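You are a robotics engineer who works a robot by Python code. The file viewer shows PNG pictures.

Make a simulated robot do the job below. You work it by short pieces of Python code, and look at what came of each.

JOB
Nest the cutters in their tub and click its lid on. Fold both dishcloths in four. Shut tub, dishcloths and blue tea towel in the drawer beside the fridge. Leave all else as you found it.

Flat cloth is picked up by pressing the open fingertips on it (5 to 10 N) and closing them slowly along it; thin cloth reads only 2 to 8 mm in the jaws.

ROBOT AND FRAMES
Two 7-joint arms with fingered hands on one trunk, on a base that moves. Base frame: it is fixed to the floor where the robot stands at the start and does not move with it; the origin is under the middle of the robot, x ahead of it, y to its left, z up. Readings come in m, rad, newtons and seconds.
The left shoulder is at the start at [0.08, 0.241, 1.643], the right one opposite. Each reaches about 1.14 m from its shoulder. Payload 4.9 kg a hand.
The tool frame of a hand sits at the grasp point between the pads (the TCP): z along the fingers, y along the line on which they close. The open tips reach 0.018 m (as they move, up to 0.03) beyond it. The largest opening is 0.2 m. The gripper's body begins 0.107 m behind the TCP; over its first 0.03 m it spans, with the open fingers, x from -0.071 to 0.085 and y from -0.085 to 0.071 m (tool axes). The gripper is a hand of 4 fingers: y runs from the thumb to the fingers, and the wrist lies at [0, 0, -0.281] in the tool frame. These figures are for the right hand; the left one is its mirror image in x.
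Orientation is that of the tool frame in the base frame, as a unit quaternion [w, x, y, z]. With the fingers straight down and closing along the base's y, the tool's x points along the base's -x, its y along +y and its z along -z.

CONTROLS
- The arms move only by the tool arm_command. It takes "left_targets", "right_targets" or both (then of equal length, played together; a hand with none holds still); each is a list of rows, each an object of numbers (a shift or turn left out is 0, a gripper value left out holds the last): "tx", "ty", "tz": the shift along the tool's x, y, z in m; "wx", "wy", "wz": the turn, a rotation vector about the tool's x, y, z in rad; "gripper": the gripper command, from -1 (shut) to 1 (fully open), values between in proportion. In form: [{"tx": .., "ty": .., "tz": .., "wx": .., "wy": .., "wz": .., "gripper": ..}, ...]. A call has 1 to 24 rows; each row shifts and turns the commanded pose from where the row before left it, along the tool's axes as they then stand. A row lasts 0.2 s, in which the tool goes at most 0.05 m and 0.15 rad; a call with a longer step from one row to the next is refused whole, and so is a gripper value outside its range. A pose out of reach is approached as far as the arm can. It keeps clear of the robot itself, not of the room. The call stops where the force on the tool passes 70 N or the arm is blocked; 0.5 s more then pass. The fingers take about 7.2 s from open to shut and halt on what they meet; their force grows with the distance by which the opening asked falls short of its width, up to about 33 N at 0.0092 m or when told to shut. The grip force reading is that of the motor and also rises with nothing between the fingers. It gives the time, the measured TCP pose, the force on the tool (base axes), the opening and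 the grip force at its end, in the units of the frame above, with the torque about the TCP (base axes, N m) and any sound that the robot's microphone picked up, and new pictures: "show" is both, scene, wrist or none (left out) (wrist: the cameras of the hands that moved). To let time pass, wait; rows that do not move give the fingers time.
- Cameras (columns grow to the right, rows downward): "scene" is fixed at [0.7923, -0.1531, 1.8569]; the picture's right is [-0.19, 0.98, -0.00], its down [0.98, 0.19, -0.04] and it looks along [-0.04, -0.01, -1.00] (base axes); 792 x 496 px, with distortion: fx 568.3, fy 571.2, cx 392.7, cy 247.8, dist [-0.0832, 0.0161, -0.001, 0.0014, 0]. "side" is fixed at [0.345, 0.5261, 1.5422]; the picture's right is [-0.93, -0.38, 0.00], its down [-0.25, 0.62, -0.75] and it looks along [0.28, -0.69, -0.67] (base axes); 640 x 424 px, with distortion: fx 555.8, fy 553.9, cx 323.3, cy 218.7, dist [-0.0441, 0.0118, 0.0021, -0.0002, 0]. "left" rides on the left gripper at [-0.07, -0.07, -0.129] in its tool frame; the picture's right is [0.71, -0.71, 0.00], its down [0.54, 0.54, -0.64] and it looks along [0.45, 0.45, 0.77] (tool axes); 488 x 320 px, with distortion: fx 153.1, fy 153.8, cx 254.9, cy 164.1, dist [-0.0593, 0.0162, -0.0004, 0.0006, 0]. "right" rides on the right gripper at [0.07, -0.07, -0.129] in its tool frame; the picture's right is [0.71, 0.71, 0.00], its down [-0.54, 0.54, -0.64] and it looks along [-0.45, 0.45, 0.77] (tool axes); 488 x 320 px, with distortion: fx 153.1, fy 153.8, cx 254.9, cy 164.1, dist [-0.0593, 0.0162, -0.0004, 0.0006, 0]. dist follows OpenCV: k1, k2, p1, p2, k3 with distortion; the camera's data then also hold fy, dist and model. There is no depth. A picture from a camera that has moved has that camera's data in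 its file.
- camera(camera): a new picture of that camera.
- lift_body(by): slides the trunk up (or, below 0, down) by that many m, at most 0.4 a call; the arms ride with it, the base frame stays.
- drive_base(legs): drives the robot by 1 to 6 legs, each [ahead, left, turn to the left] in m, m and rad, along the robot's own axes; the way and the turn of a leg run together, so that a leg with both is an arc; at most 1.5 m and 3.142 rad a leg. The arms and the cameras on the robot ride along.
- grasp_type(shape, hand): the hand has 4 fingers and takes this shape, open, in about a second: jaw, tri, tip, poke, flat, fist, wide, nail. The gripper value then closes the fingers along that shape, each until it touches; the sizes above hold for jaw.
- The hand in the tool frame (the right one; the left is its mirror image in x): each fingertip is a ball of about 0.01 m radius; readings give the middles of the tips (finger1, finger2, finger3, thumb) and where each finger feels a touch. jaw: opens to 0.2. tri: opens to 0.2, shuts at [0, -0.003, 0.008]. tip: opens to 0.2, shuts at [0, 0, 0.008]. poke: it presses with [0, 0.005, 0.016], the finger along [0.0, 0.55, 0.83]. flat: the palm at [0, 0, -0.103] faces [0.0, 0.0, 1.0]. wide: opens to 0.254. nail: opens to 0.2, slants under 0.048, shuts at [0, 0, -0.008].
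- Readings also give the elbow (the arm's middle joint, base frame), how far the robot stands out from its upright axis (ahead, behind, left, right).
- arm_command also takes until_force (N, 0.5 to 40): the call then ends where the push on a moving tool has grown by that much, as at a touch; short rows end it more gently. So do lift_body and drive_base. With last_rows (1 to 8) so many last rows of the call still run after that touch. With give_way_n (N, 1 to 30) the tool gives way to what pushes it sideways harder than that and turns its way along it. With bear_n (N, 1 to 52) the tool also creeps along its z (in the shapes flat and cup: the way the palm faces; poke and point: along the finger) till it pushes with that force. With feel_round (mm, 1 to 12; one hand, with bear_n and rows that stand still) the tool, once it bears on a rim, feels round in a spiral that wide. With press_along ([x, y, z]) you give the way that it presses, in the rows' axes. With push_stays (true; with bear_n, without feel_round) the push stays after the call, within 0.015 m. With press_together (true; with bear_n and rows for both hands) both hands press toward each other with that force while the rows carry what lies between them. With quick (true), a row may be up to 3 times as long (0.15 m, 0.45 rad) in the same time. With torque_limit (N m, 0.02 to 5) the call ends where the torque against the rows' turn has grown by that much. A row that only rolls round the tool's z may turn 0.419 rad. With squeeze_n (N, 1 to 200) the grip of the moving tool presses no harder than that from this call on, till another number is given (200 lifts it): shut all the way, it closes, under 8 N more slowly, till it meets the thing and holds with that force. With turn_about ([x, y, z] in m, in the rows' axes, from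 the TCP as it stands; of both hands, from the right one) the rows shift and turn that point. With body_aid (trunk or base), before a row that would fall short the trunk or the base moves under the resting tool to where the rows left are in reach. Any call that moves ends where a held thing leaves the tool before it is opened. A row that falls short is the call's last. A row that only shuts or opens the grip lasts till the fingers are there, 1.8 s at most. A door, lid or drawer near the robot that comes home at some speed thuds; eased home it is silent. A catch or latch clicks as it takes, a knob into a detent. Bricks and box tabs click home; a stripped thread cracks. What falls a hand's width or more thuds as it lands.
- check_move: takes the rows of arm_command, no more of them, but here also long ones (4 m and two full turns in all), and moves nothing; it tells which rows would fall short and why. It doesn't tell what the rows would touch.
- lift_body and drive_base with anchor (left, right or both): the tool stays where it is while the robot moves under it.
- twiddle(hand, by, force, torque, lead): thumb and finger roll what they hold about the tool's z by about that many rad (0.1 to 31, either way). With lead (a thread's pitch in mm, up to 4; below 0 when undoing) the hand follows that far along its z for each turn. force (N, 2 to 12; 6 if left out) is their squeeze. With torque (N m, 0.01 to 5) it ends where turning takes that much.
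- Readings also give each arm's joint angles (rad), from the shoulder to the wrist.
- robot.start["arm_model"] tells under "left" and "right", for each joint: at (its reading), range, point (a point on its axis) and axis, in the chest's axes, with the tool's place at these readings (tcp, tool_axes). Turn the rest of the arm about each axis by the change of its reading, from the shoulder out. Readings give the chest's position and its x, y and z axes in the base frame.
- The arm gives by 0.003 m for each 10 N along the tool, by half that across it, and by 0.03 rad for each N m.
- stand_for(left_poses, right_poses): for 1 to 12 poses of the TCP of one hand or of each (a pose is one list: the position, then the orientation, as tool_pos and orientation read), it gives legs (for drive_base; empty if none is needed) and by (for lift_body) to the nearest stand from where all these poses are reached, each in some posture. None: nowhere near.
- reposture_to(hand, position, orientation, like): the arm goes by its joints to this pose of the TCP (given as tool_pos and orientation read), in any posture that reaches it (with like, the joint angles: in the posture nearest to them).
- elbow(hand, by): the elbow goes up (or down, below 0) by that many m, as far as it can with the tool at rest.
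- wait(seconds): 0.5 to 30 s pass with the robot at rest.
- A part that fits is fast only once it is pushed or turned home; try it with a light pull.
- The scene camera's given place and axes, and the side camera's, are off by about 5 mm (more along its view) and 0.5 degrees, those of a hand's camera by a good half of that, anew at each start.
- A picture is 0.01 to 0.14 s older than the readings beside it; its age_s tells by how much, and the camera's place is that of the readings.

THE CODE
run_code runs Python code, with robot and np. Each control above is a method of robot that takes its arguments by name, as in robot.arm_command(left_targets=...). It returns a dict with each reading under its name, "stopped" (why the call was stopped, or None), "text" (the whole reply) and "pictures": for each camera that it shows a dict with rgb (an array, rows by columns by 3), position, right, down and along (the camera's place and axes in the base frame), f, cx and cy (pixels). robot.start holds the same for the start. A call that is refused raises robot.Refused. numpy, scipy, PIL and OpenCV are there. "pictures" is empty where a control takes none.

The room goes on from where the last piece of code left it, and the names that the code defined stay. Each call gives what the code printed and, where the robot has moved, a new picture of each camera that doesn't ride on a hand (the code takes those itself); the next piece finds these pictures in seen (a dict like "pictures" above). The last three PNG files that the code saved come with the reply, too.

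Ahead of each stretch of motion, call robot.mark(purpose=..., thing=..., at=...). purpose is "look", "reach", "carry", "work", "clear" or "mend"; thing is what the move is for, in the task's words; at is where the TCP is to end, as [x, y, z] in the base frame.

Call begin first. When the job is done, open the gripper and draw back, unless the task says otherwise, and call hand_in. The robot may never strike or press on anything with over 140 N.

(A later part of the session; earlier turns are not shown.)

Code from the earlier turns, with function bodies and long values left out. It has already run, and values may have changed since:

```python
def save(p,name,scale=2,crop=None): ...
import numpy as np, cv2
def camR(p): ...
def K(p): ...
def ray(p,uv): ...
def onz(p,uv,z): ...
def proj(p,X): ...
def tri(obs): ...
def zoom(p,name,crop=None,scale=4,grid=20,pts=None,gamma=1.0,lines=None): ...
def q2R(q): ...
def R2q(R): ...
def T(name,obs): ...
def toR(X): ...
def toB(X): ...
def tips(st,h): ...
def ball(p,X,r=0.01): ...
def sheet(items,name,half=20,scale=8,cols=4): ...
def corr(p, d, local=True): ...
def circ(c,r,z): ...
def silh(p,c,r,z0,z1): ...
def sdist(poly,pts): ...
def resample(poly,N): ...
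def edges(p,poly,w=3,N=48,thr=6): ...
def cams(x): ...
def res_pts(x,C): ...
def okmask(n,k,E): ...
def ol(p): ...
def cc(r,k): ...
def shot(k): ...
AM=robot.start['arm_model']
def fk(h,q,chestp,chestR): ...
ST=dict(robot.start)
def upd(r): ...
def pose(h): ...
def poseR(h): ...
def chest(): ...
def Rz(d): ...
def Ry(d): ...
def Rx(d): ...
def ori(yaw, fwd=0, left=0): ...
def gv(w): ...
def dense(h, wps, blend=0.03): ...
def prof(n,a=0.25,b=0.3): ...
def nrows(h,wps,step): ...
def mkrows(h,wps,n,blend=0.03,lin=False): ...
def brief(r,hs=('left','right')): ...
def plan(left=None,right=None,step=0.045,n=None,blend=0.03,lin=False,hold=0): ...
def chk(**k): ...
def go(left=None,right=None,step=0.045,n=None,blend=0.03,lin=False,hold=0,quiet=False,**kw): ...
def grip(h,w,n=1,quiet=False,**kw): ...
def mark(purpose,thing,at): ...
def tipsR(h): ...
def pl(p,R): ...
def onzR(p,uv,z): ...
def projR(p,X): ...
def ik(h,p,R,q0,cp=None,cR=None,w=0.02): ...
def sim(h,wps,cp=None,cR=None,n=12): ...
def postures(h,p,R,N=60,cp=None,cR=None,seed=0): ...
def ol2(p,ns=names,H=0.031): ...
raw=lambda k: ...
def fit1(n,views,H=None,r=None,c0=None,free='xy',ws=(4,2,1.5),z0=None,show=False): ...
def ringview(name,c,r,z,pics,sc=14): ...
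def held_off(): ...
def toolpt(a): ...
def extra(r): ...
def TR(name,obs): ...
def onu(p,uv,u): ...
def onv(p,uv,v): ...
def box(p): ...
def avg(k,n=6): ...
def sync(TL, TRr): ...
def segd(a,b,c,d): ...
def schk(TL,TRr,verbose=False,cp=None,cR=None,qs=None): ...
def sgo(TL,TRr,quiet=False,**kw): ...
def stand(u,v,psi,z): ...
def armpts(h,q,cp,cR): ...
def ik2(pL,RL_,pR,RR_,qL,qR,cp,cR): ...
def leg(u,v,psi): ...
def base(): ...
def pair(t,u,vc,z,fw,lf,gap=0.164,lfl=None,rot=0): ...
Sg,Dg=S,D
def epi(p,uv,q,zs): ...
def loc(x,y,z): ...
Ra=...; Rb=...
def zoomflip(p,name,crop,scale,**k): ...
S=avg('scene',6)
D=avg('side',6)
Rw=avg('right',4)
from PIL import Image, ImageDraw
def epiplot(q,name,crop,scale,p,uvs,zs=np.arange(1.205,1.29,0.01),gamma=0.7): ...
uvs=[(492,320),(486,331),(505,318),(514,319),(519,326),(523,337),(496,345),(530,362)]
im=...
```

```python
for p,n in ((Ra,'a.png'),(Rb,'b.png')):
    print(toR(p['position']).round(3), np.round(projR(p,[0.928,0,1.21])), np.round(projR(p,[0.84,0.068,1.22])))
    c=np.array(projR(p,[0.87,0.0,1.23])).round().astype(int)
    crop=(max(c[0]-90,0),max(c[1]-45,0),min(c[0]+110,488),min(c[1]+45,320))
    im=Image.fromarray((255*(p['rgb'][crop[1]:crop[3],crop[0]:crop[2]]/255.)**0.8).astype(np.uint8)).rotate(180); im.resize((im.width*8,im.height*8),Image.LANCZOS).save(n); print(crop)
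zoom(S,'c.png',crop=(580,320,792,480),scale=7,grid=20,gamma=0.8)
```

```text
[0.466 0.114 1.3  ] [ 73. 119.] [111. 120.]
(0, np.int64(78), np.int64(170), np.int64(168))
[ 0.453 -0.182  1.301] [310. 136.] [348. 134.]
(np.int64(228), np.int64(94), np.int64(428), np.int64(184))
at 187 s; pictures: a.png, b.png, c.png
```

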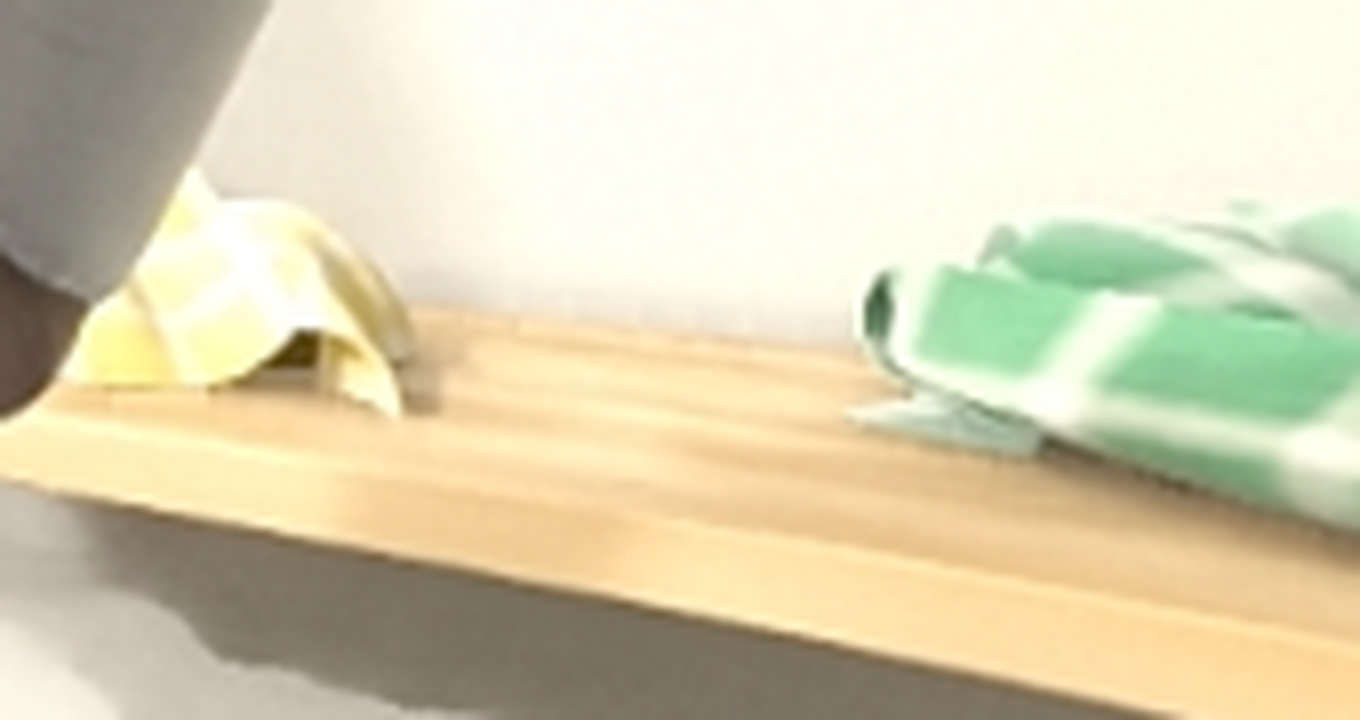

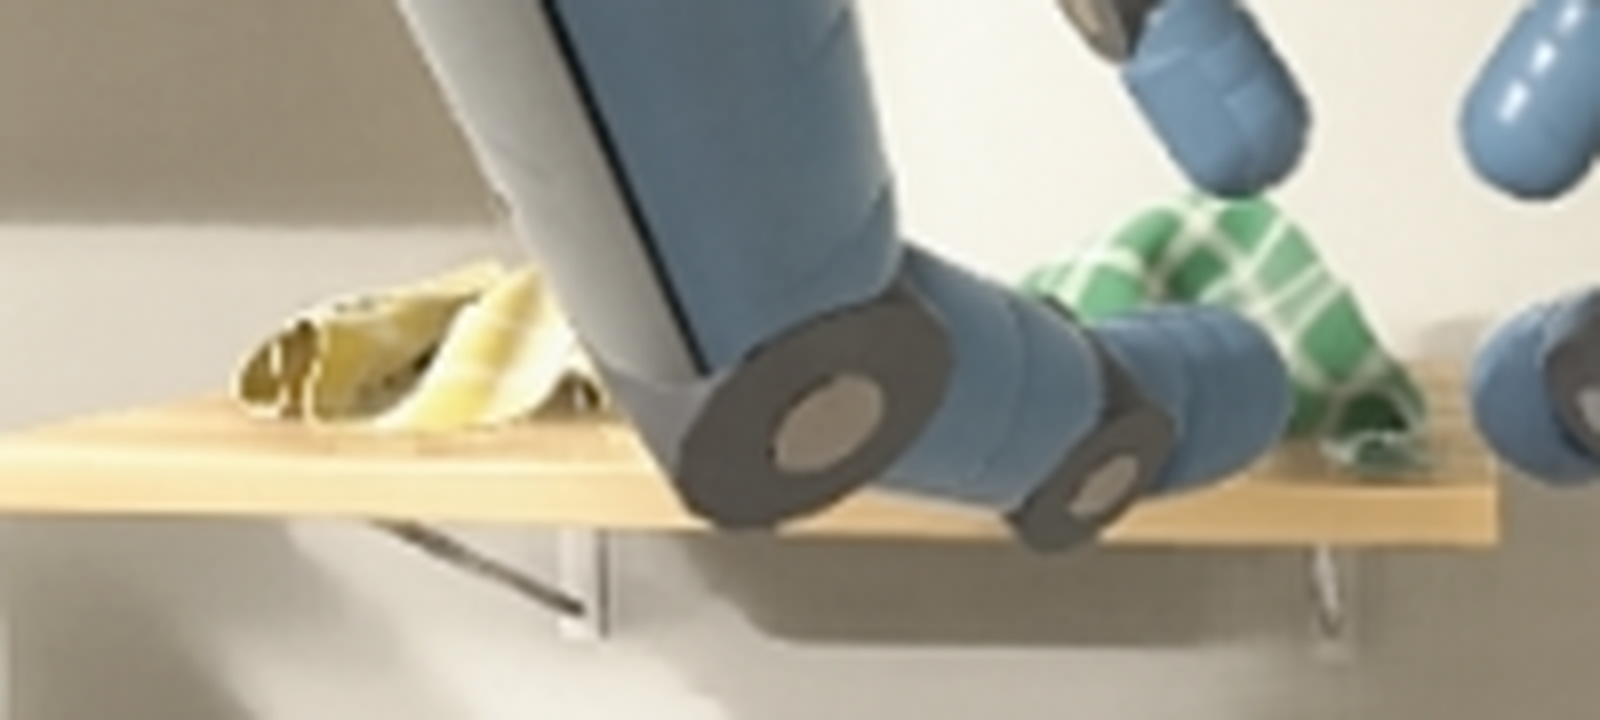

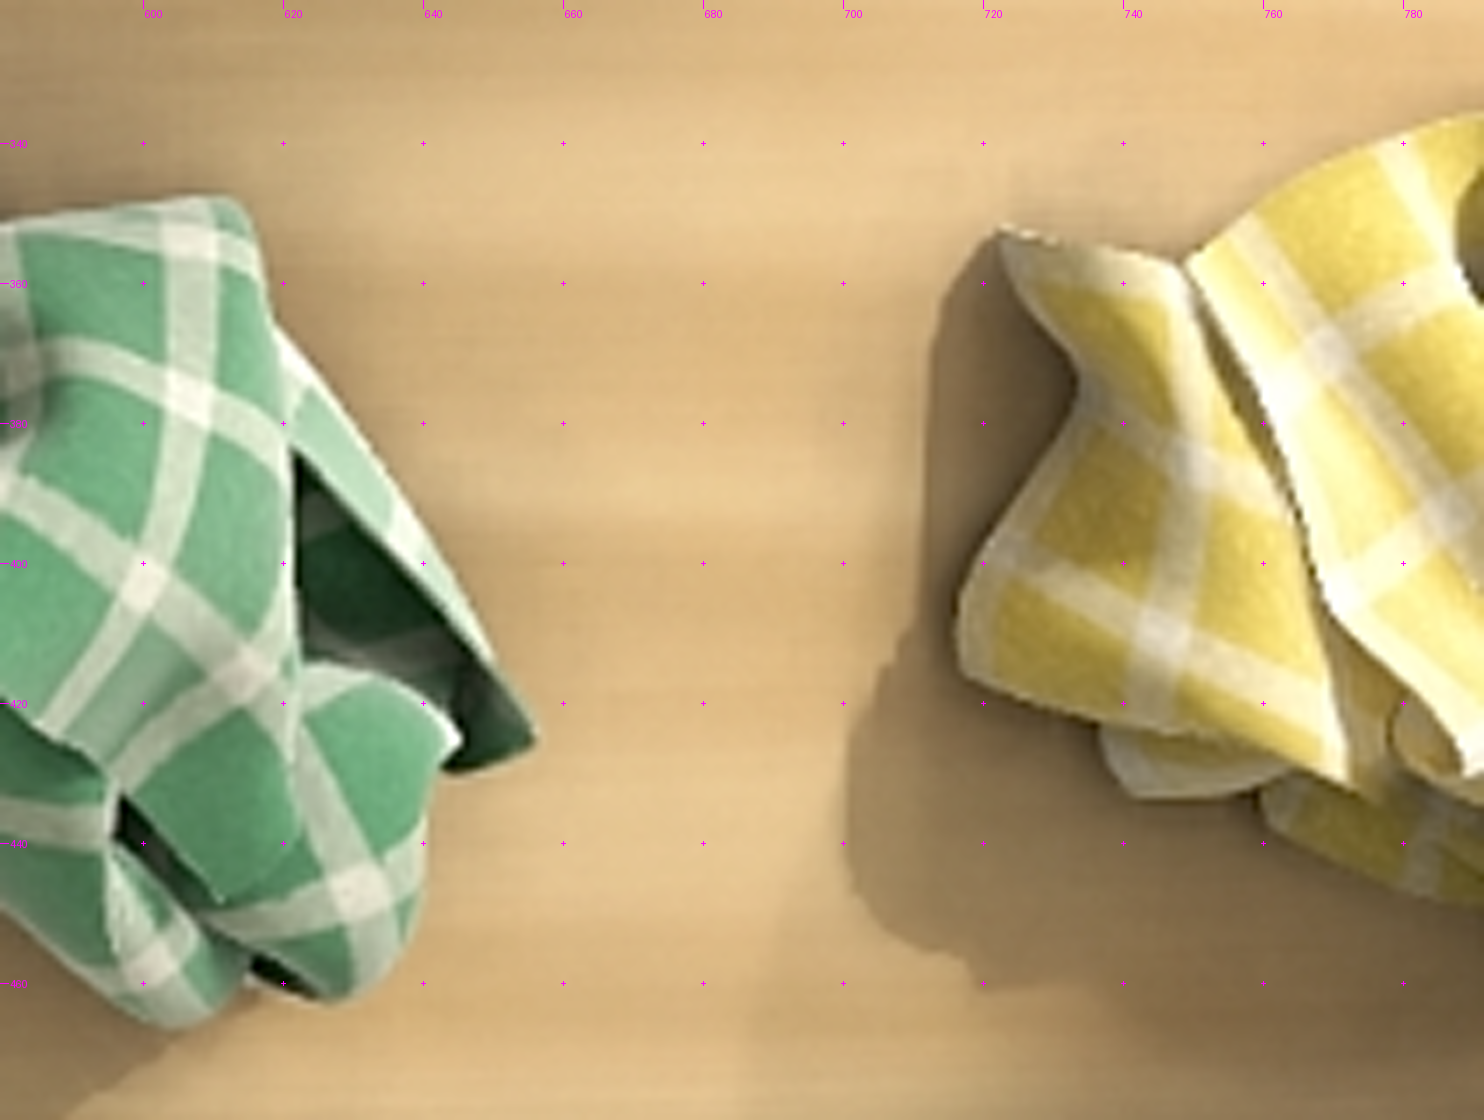

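```python
mark('reach','green dishcloth',[0.815,-0.176,1.245])
r=go(right=[([0.787,-0.178,1.269],ori(-45,50),0.04)],n=2)
Rx1=avg('right',6); S1=avg('scene',4); D1=avg('side',4)
def rot180(p,name,crop,scale,gamma=0.6):
    im=Image.fromarray((255*(p['rgb'][crop[1]:crop[3],crop[0]:crop[2]]/255.)**gamma).astype(np.uint8)).rotate(180); im.resize((im.width*scale,im.height*scale),Image.LANCZOS).save(name)
epiplot(Rx1,'a.png',(220,95,300,165),16,Sg,uvs)
rot180(Rx1,'b.png',(220,95,300,165),16)
zoom(D1,'c.png',crop=(60,0,220,100),scale=8,grid=20,gamma=0.8)
```

```text
t=188.3 stopped: None {}
  right pos [ 0.7875 -0.1767  1.2693] F [-1.8 -0.1 -0.5] w 0.0401 gf 0.1 elb [ 0.178 -0.234  1.325] {}
at 188 s; pictures: scene, side, a.png, b.png, c.png
```

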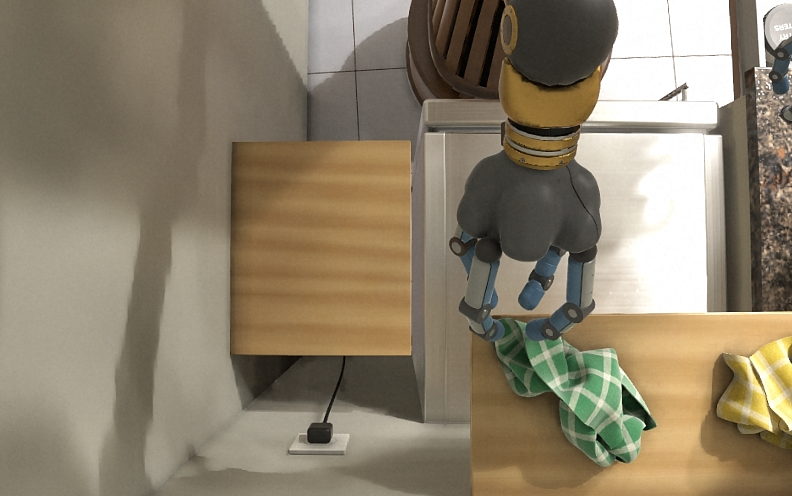

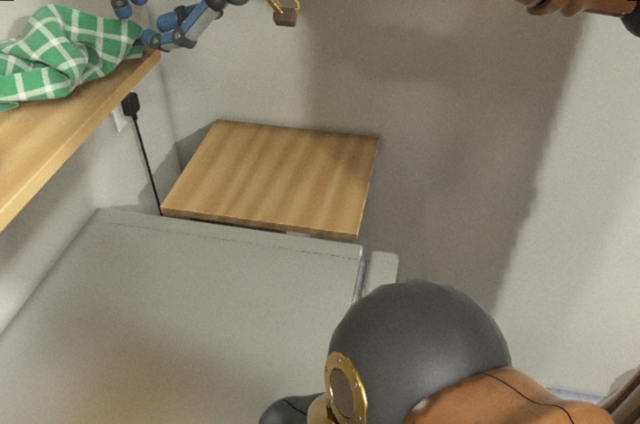

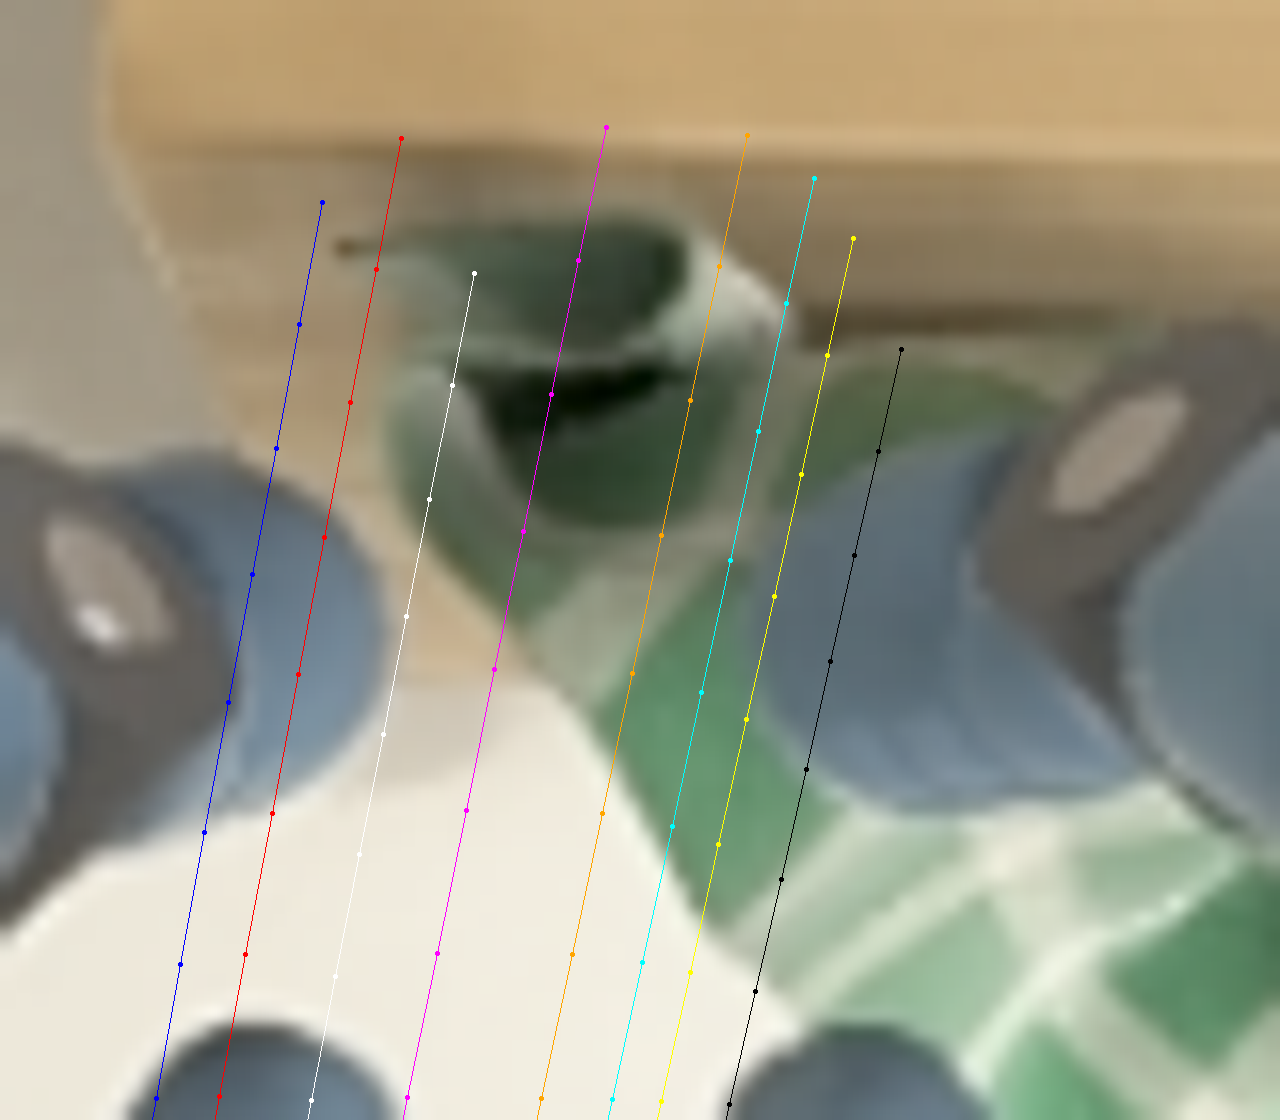

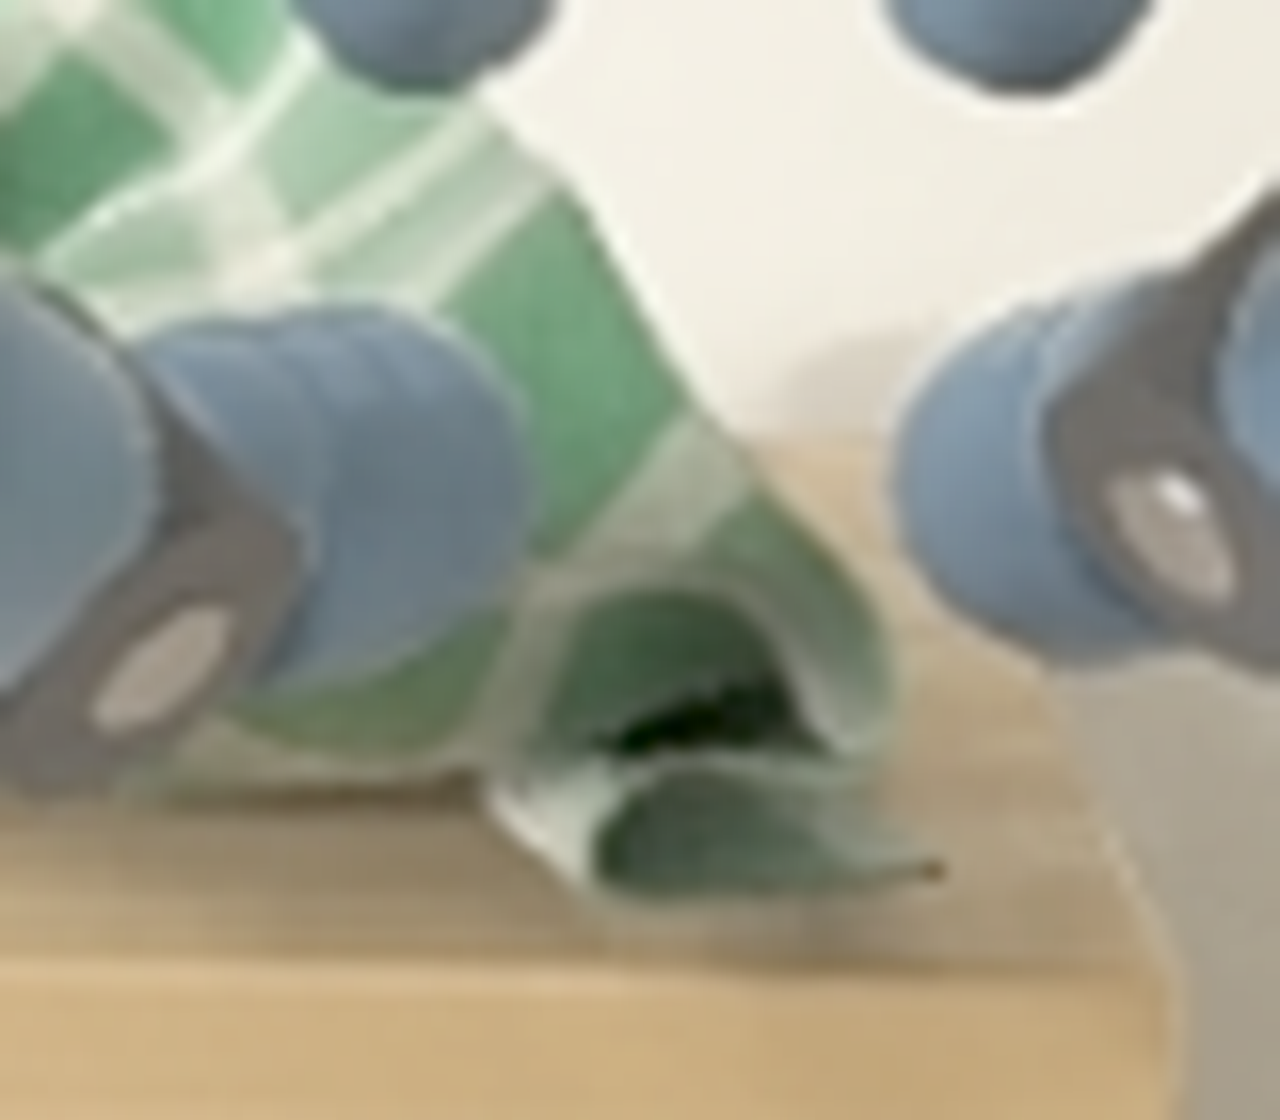

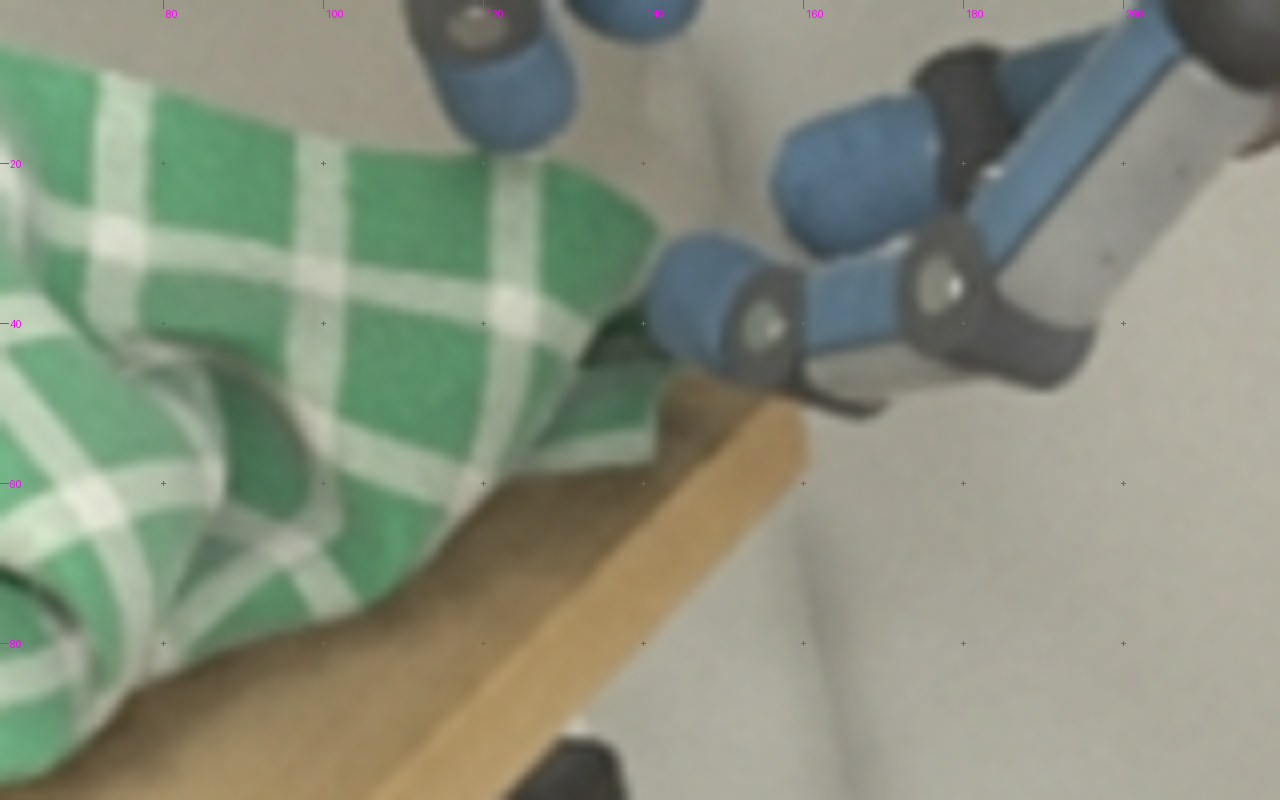

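```python
mark('reach','green dishcloth',[0.804,-0.183,1.242])
r=go(right=[([0.804,-0.183,1.242],ori(-45,50),0.04)],n=3)
Rx2=avg('right',3)
r=upd(robot.arm_command(right_targets=[dict(gripper=-1)],squeeze_n=20)); brief(r,['right'])
Rx3=avg('right',4); S1=avg('scene',3); D1=avg('side',3)
rot180(Rx2,'a.png',(200,95,310,195),10)
rot180(Rx3,'b.png',(200,95,310,195),10)
zoom(D1,'c.png',crop=(60,0,220,100),scale=8,grid=20,gamma=0.8)
```

```text
t=189.7 stopped: None {}
  right pos [ 0.8034 -0.1834  1.2413] F [-1.2  0.1  1.4] w 0.0401 gf 0.0 elb [ 0.183 -0.216  1.325] {}
t=192.4 stopped: None {}
  right pos [ 0.8039 -0.1836  1.2411] F [-0.3  0.4  1.7] w 0.0 gf 19.8 elb [ 0.184 -0.215  1.325] {}
at 193 s; pictures: scene, side, a.png, b.png, c.png
```

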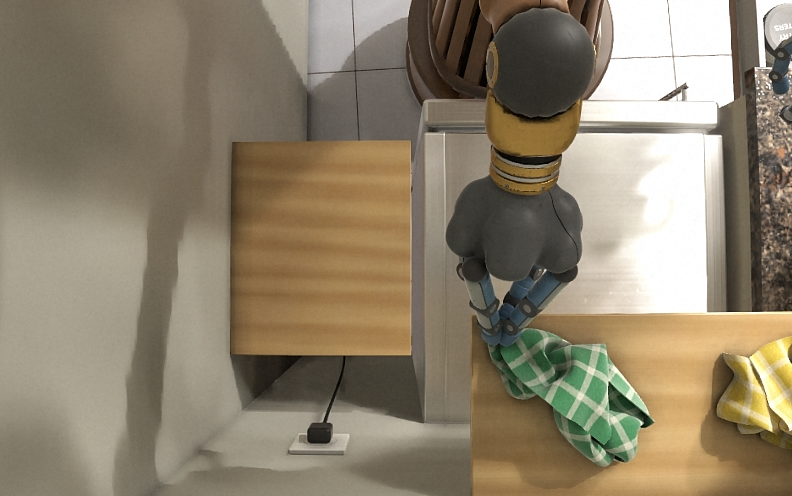

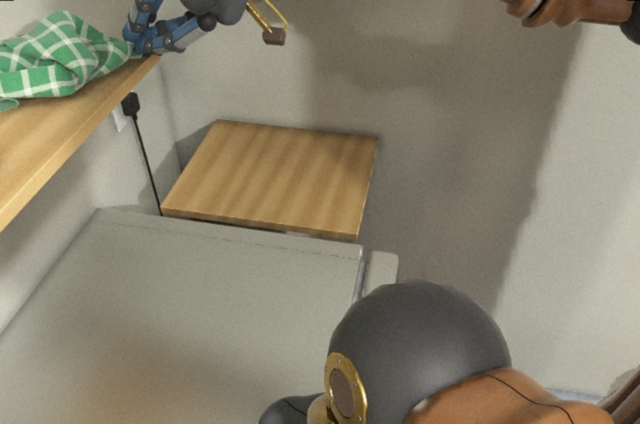

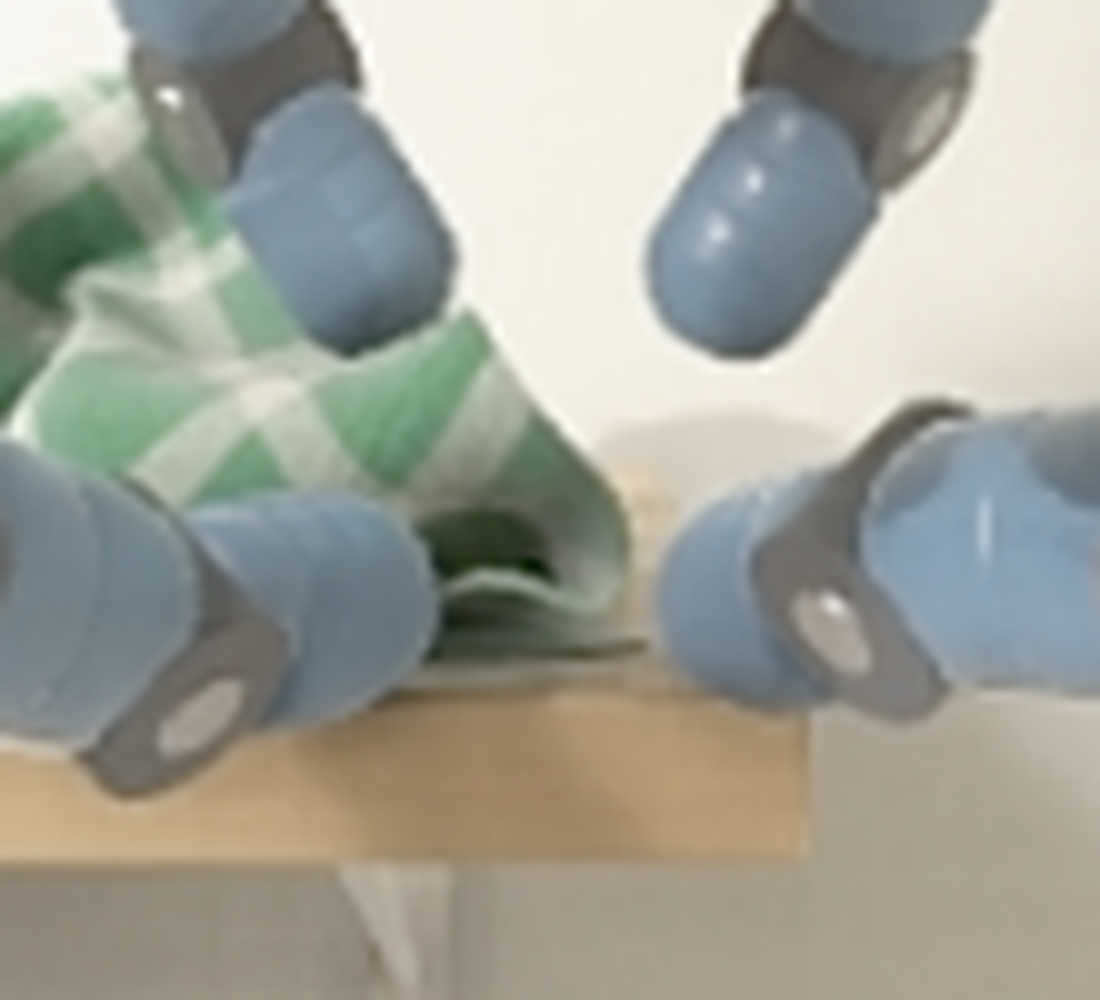

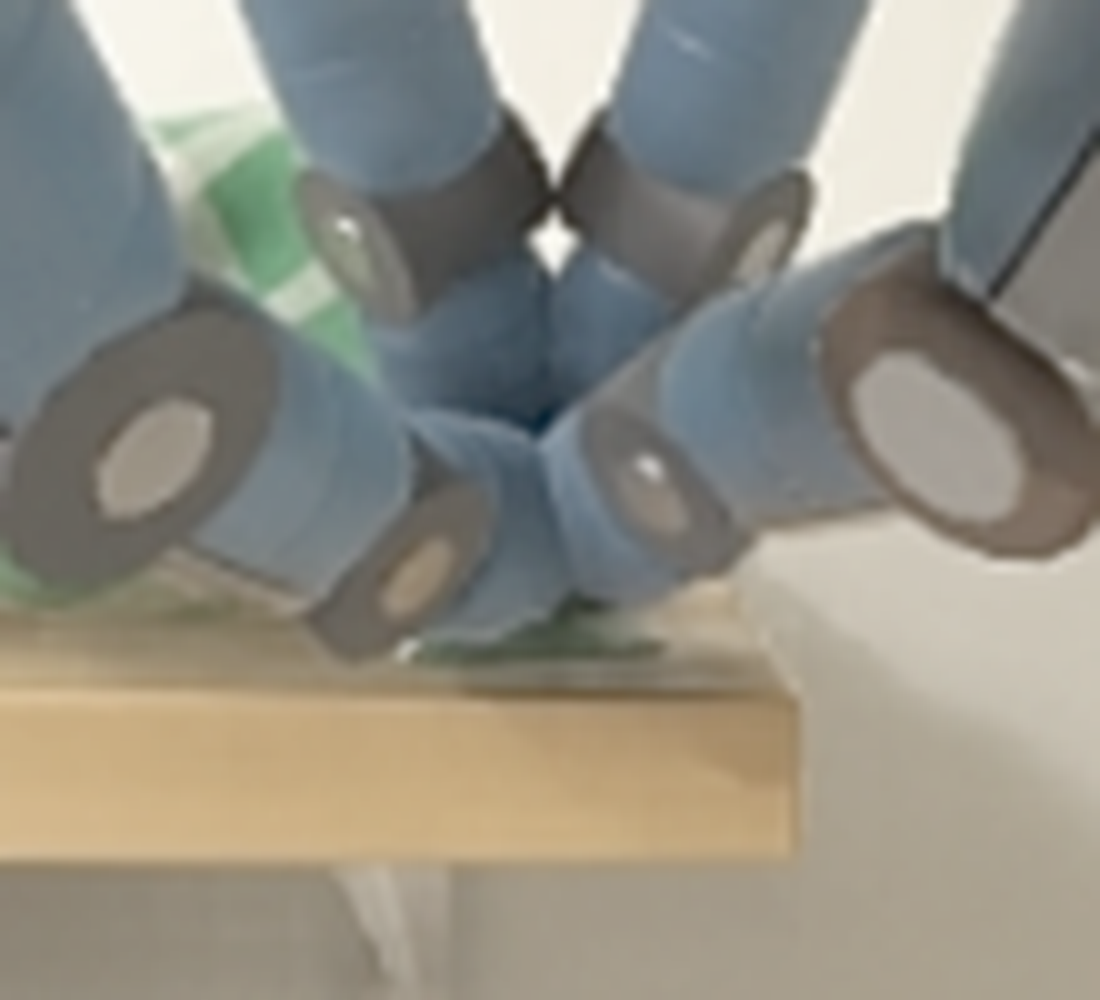

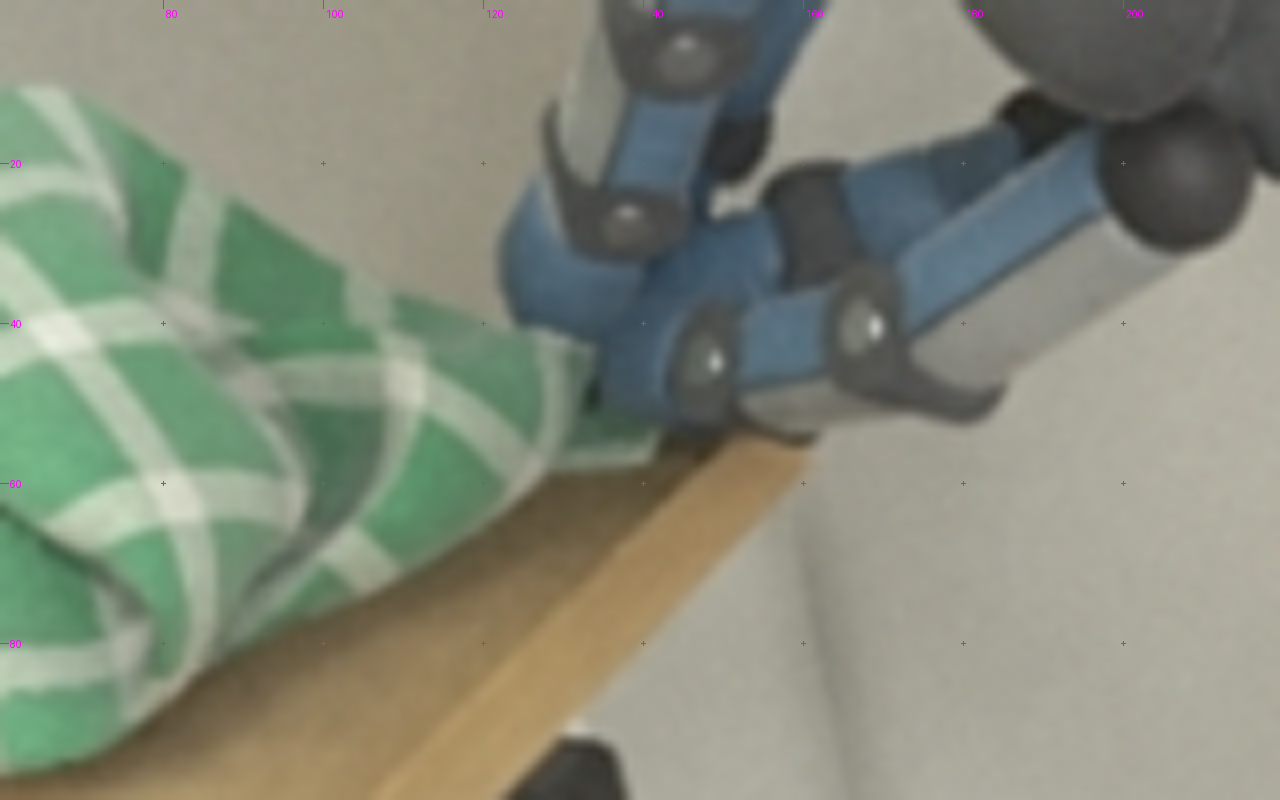

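```python
print(tipsR('right')); extra(r)
mark('carry','green dishcloth',[0.80,-0.18,1.272])
r=go(right=[([0.80,-0.18,1.272],ori(-45,50),None)],n=3); extra(r)
Rx3=avg('right',4); S1=avg('scene',3); D1=avg('side',3)
rot180(Rx3,'b.png',(200,85,310,185),10)
zoom(D1,'c.png',crop=(60,0,220,100),scale=8,grid=20,gamma=0.8)
```

```text
[[ 0.805  -0.178   1.2262]
 [ 0.8177 -0.1772  1.2371]
 [ 0.8173 -0.1913  1.2375]
 [ 0.8078 -0.1915  1.2279]]
['time_s: 192.4', "right joints allow a turn about the tool's z of: [3.665, -2.967]"]
t=193.6 stopped: None {}
  right pos [ 0.8002 -0.1797  1.2725] F [-1.1 -0.1 -0.3] w 0.0 gf 19.7 elb [ 0.188 -0.201  1.325] {}
['time_s: 193.6', "right joints allow a turn about the tool's z of: [6.109, -2.269]"]
at 194 s; pictures: scene, side, b.png, c.png
```

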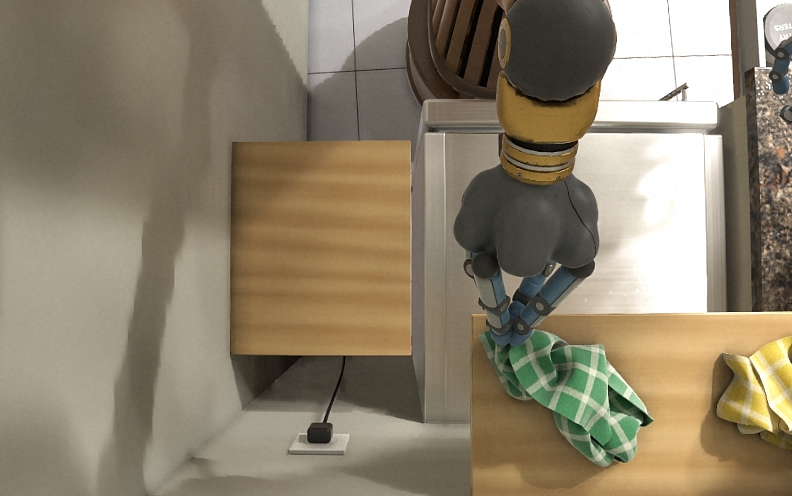

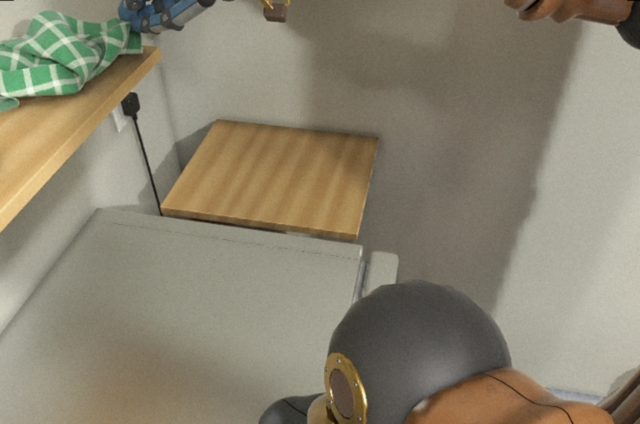

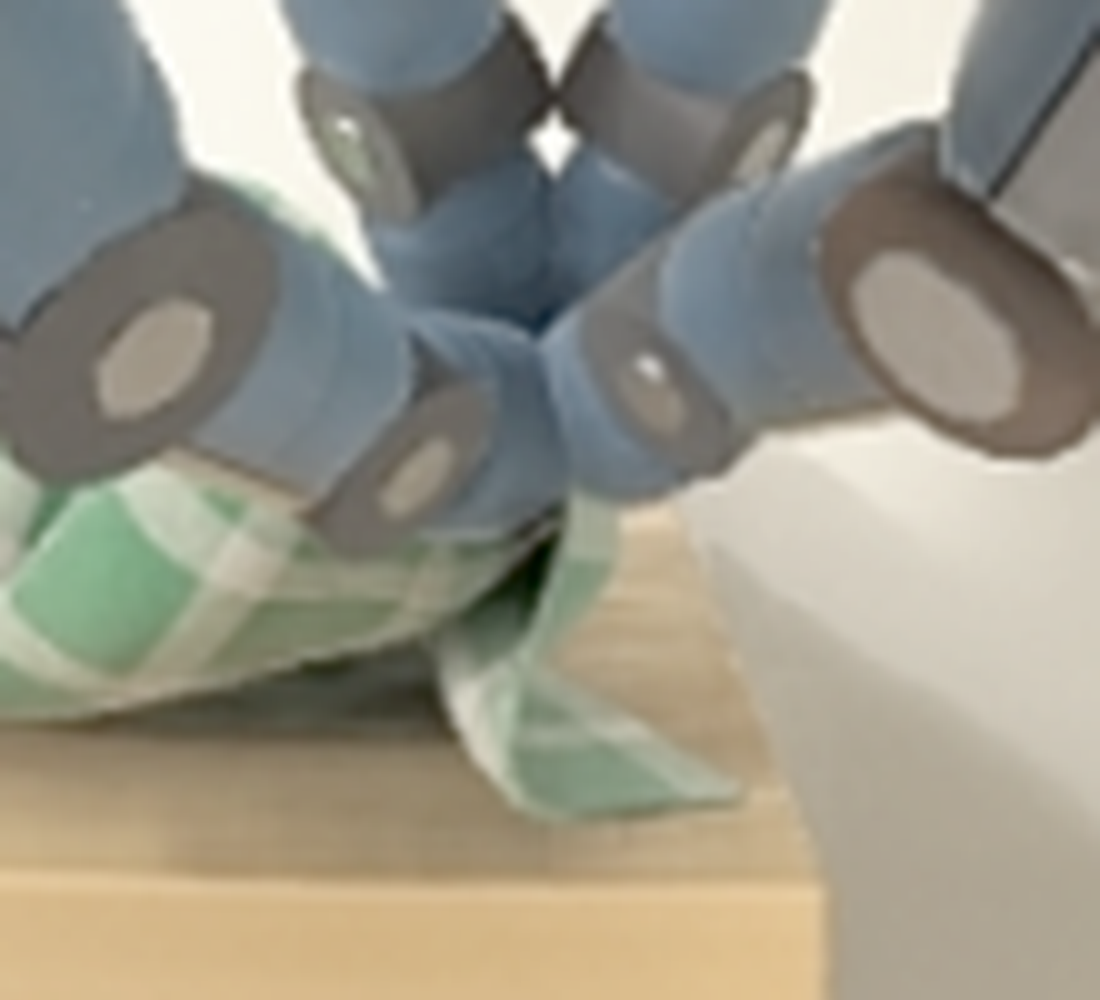

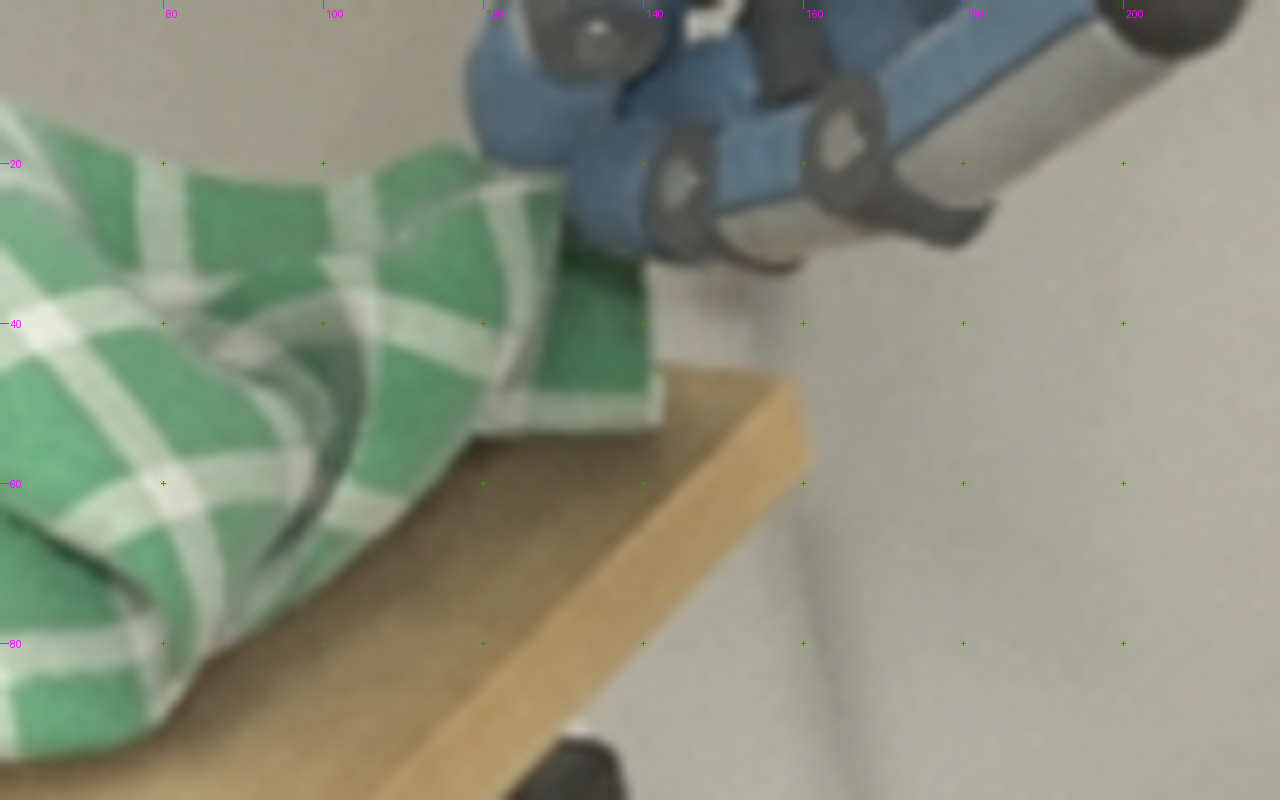

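```python
print(np.array(AM['right']['range']).round(2)); print(chest()[0], toR(fk('right',np.array(ST['right_joint angles']),*chest())[2]).round(2))
W=[([0.77,-0.15,1.38],ori(-45,55),None),([0.68,-0.10,1.37],ori(-45,60),None),([0.63,-0.06,1.22],ori(-45,55),None)]
sim('right',W,n=12)
for X in ([0.63,-0.06,1.22],[0.63,-0.06,0.9],[0.63,0.05,1.2]): print(np.round(projR(D1,X)),np.round(projR(S1,X)))
```

```text
[[-1.87  1.87]
 [-1.15  2.16]
 [-2.57  2.57]
 [ 0.03  2.57]
 [-2.86  2.86]
 [-2.01  2.01]
 [-3.    3.  ]]
[0.0578 0.0475 1.7721] [[ 0.14 -0.2   1.88]
 [ 0.14 -0.2   1.77]
 [ 0.15 -0.2   1.64]
 [ 0.19 -0.2   1.33]
 [ 0.32 -0.19  1.34]
 [ 0.58 -0.18  1.46]
 [ 0.63 -0.18  1.41]]
[ 0.8  -0.18  1.29] [-1.22  0.01  1.19  2.01 -0.05 -1.13 -0.74] 0.0 [ 0.19 -0.19  1.33]
[ 0.79 -0.17  1.31] [-1.23  0.    1.18  2.06 -0.06 -1.16 -0.72] 0.0 [ 0.19 -0.2   1.33]
[ 0.78 -0.16  1.34] [-1.24 -0.    1.16  2.13 -0.08 -1.21 -0.69] 0.0 [ 0.19 -0.2   1.33]
[ 0.77 -0.15  1.38] [-1.26 -0.02  1.14  2.21 -0.11 -1.25 -0.65] 0.0 [ 0.18 -0.21  1.33]
[ 0.73 -0.13  1.38] [-1.26 -0.18  0.98  2.28 -0.18 -1.24 -0.43] 0.0 [ 0.16 -0.27  1.33]
[ 0.7  -0.11  1.37] [-1.25 -0.3   0.83  2.34 -0.28 -1.22 -0.24] 0.0 [ 0.14 -0.31  1.34]
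[ 0.67 -0.09  1.35] [-1.24 -0.37  0.71  2.34 -0.37 -1.2  -0.11] 0.0 [ 0.13 -0.34  1.35]
[ 0.66 -0.08  1.31] [-1.24 -0.41  0.64  2.29 -0.42 -1.17 -0.02] 0.0 [ 0.12 -0.35  1.35]
[ 0.65 -0.08  1.28] [-1.23 -0.43  0.58  2.23 -0.46 -1.14  0.06] 0.0 [ 0.12 -0.36  1.35]
[ 0.64 -0.07  1.25] [-1.23 -0.44  0.54  2.19 -0.5  -1.12  0.11] 0.0 [ 0.12 -0.36  1.35]
[ 0.63 -0.06  1.23] [-1.23 -0.44  0.51  2.15 -0.52 -1.11  0.15] 0.0 [ 0.11 -0.36  1.35]
[ 0.63 -0.06  1.22] [-1.23 -0.44  0.5   2.13 -0.53 -1.1   0.17] 0.0 [ 0.11 -0.36  1.35]
[243. 108.] [605. 164.]
[262. 295.] [536. 198.]
[211. 183.] [690. 168.]
at 194 s; pictures: none, as the robot has not moved
```

```python
mark('carry','green dishcloth',[0.63,-0.07,1.24])
W=[([0.775,-0.155,1.40],ori(-45,55),None),([0.68,-0.105,1.40],ori(-45,60),None),([0.63,-0.07,1.24],ori(-45,55),None)]
r=go(right=W,n=17,blend=0.06); extra(r)
S1=avg('scene',3); D1=avg('side',3); Rx3=avg('right',2)
zoom(S1,'a.png',crop=(480,80,720,280),scale=5,grid=20,gamma=0.8)
zoom(D1,'b.png',crop=(140,40,380,360),scale=4,grid=20,gamma=0.8)
rot180(Rx3,'c.png',(100,0,400,220),4,0.8)
```

```text
t=197.4 stopped: None {}
  right pos [ 0.629  -0.0705  1.2395] F [-0.3 -0.5  0.7] w 0.0 gf 20.3 elb [ 0.123 -0.381  1.36 ] {}
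['time_s: 197.4', "right joints allow a turn about the tool's z of: [3.316, -3.491]"]
at 202 s; pictures: scene, side, a.png, b.png, c.png
```

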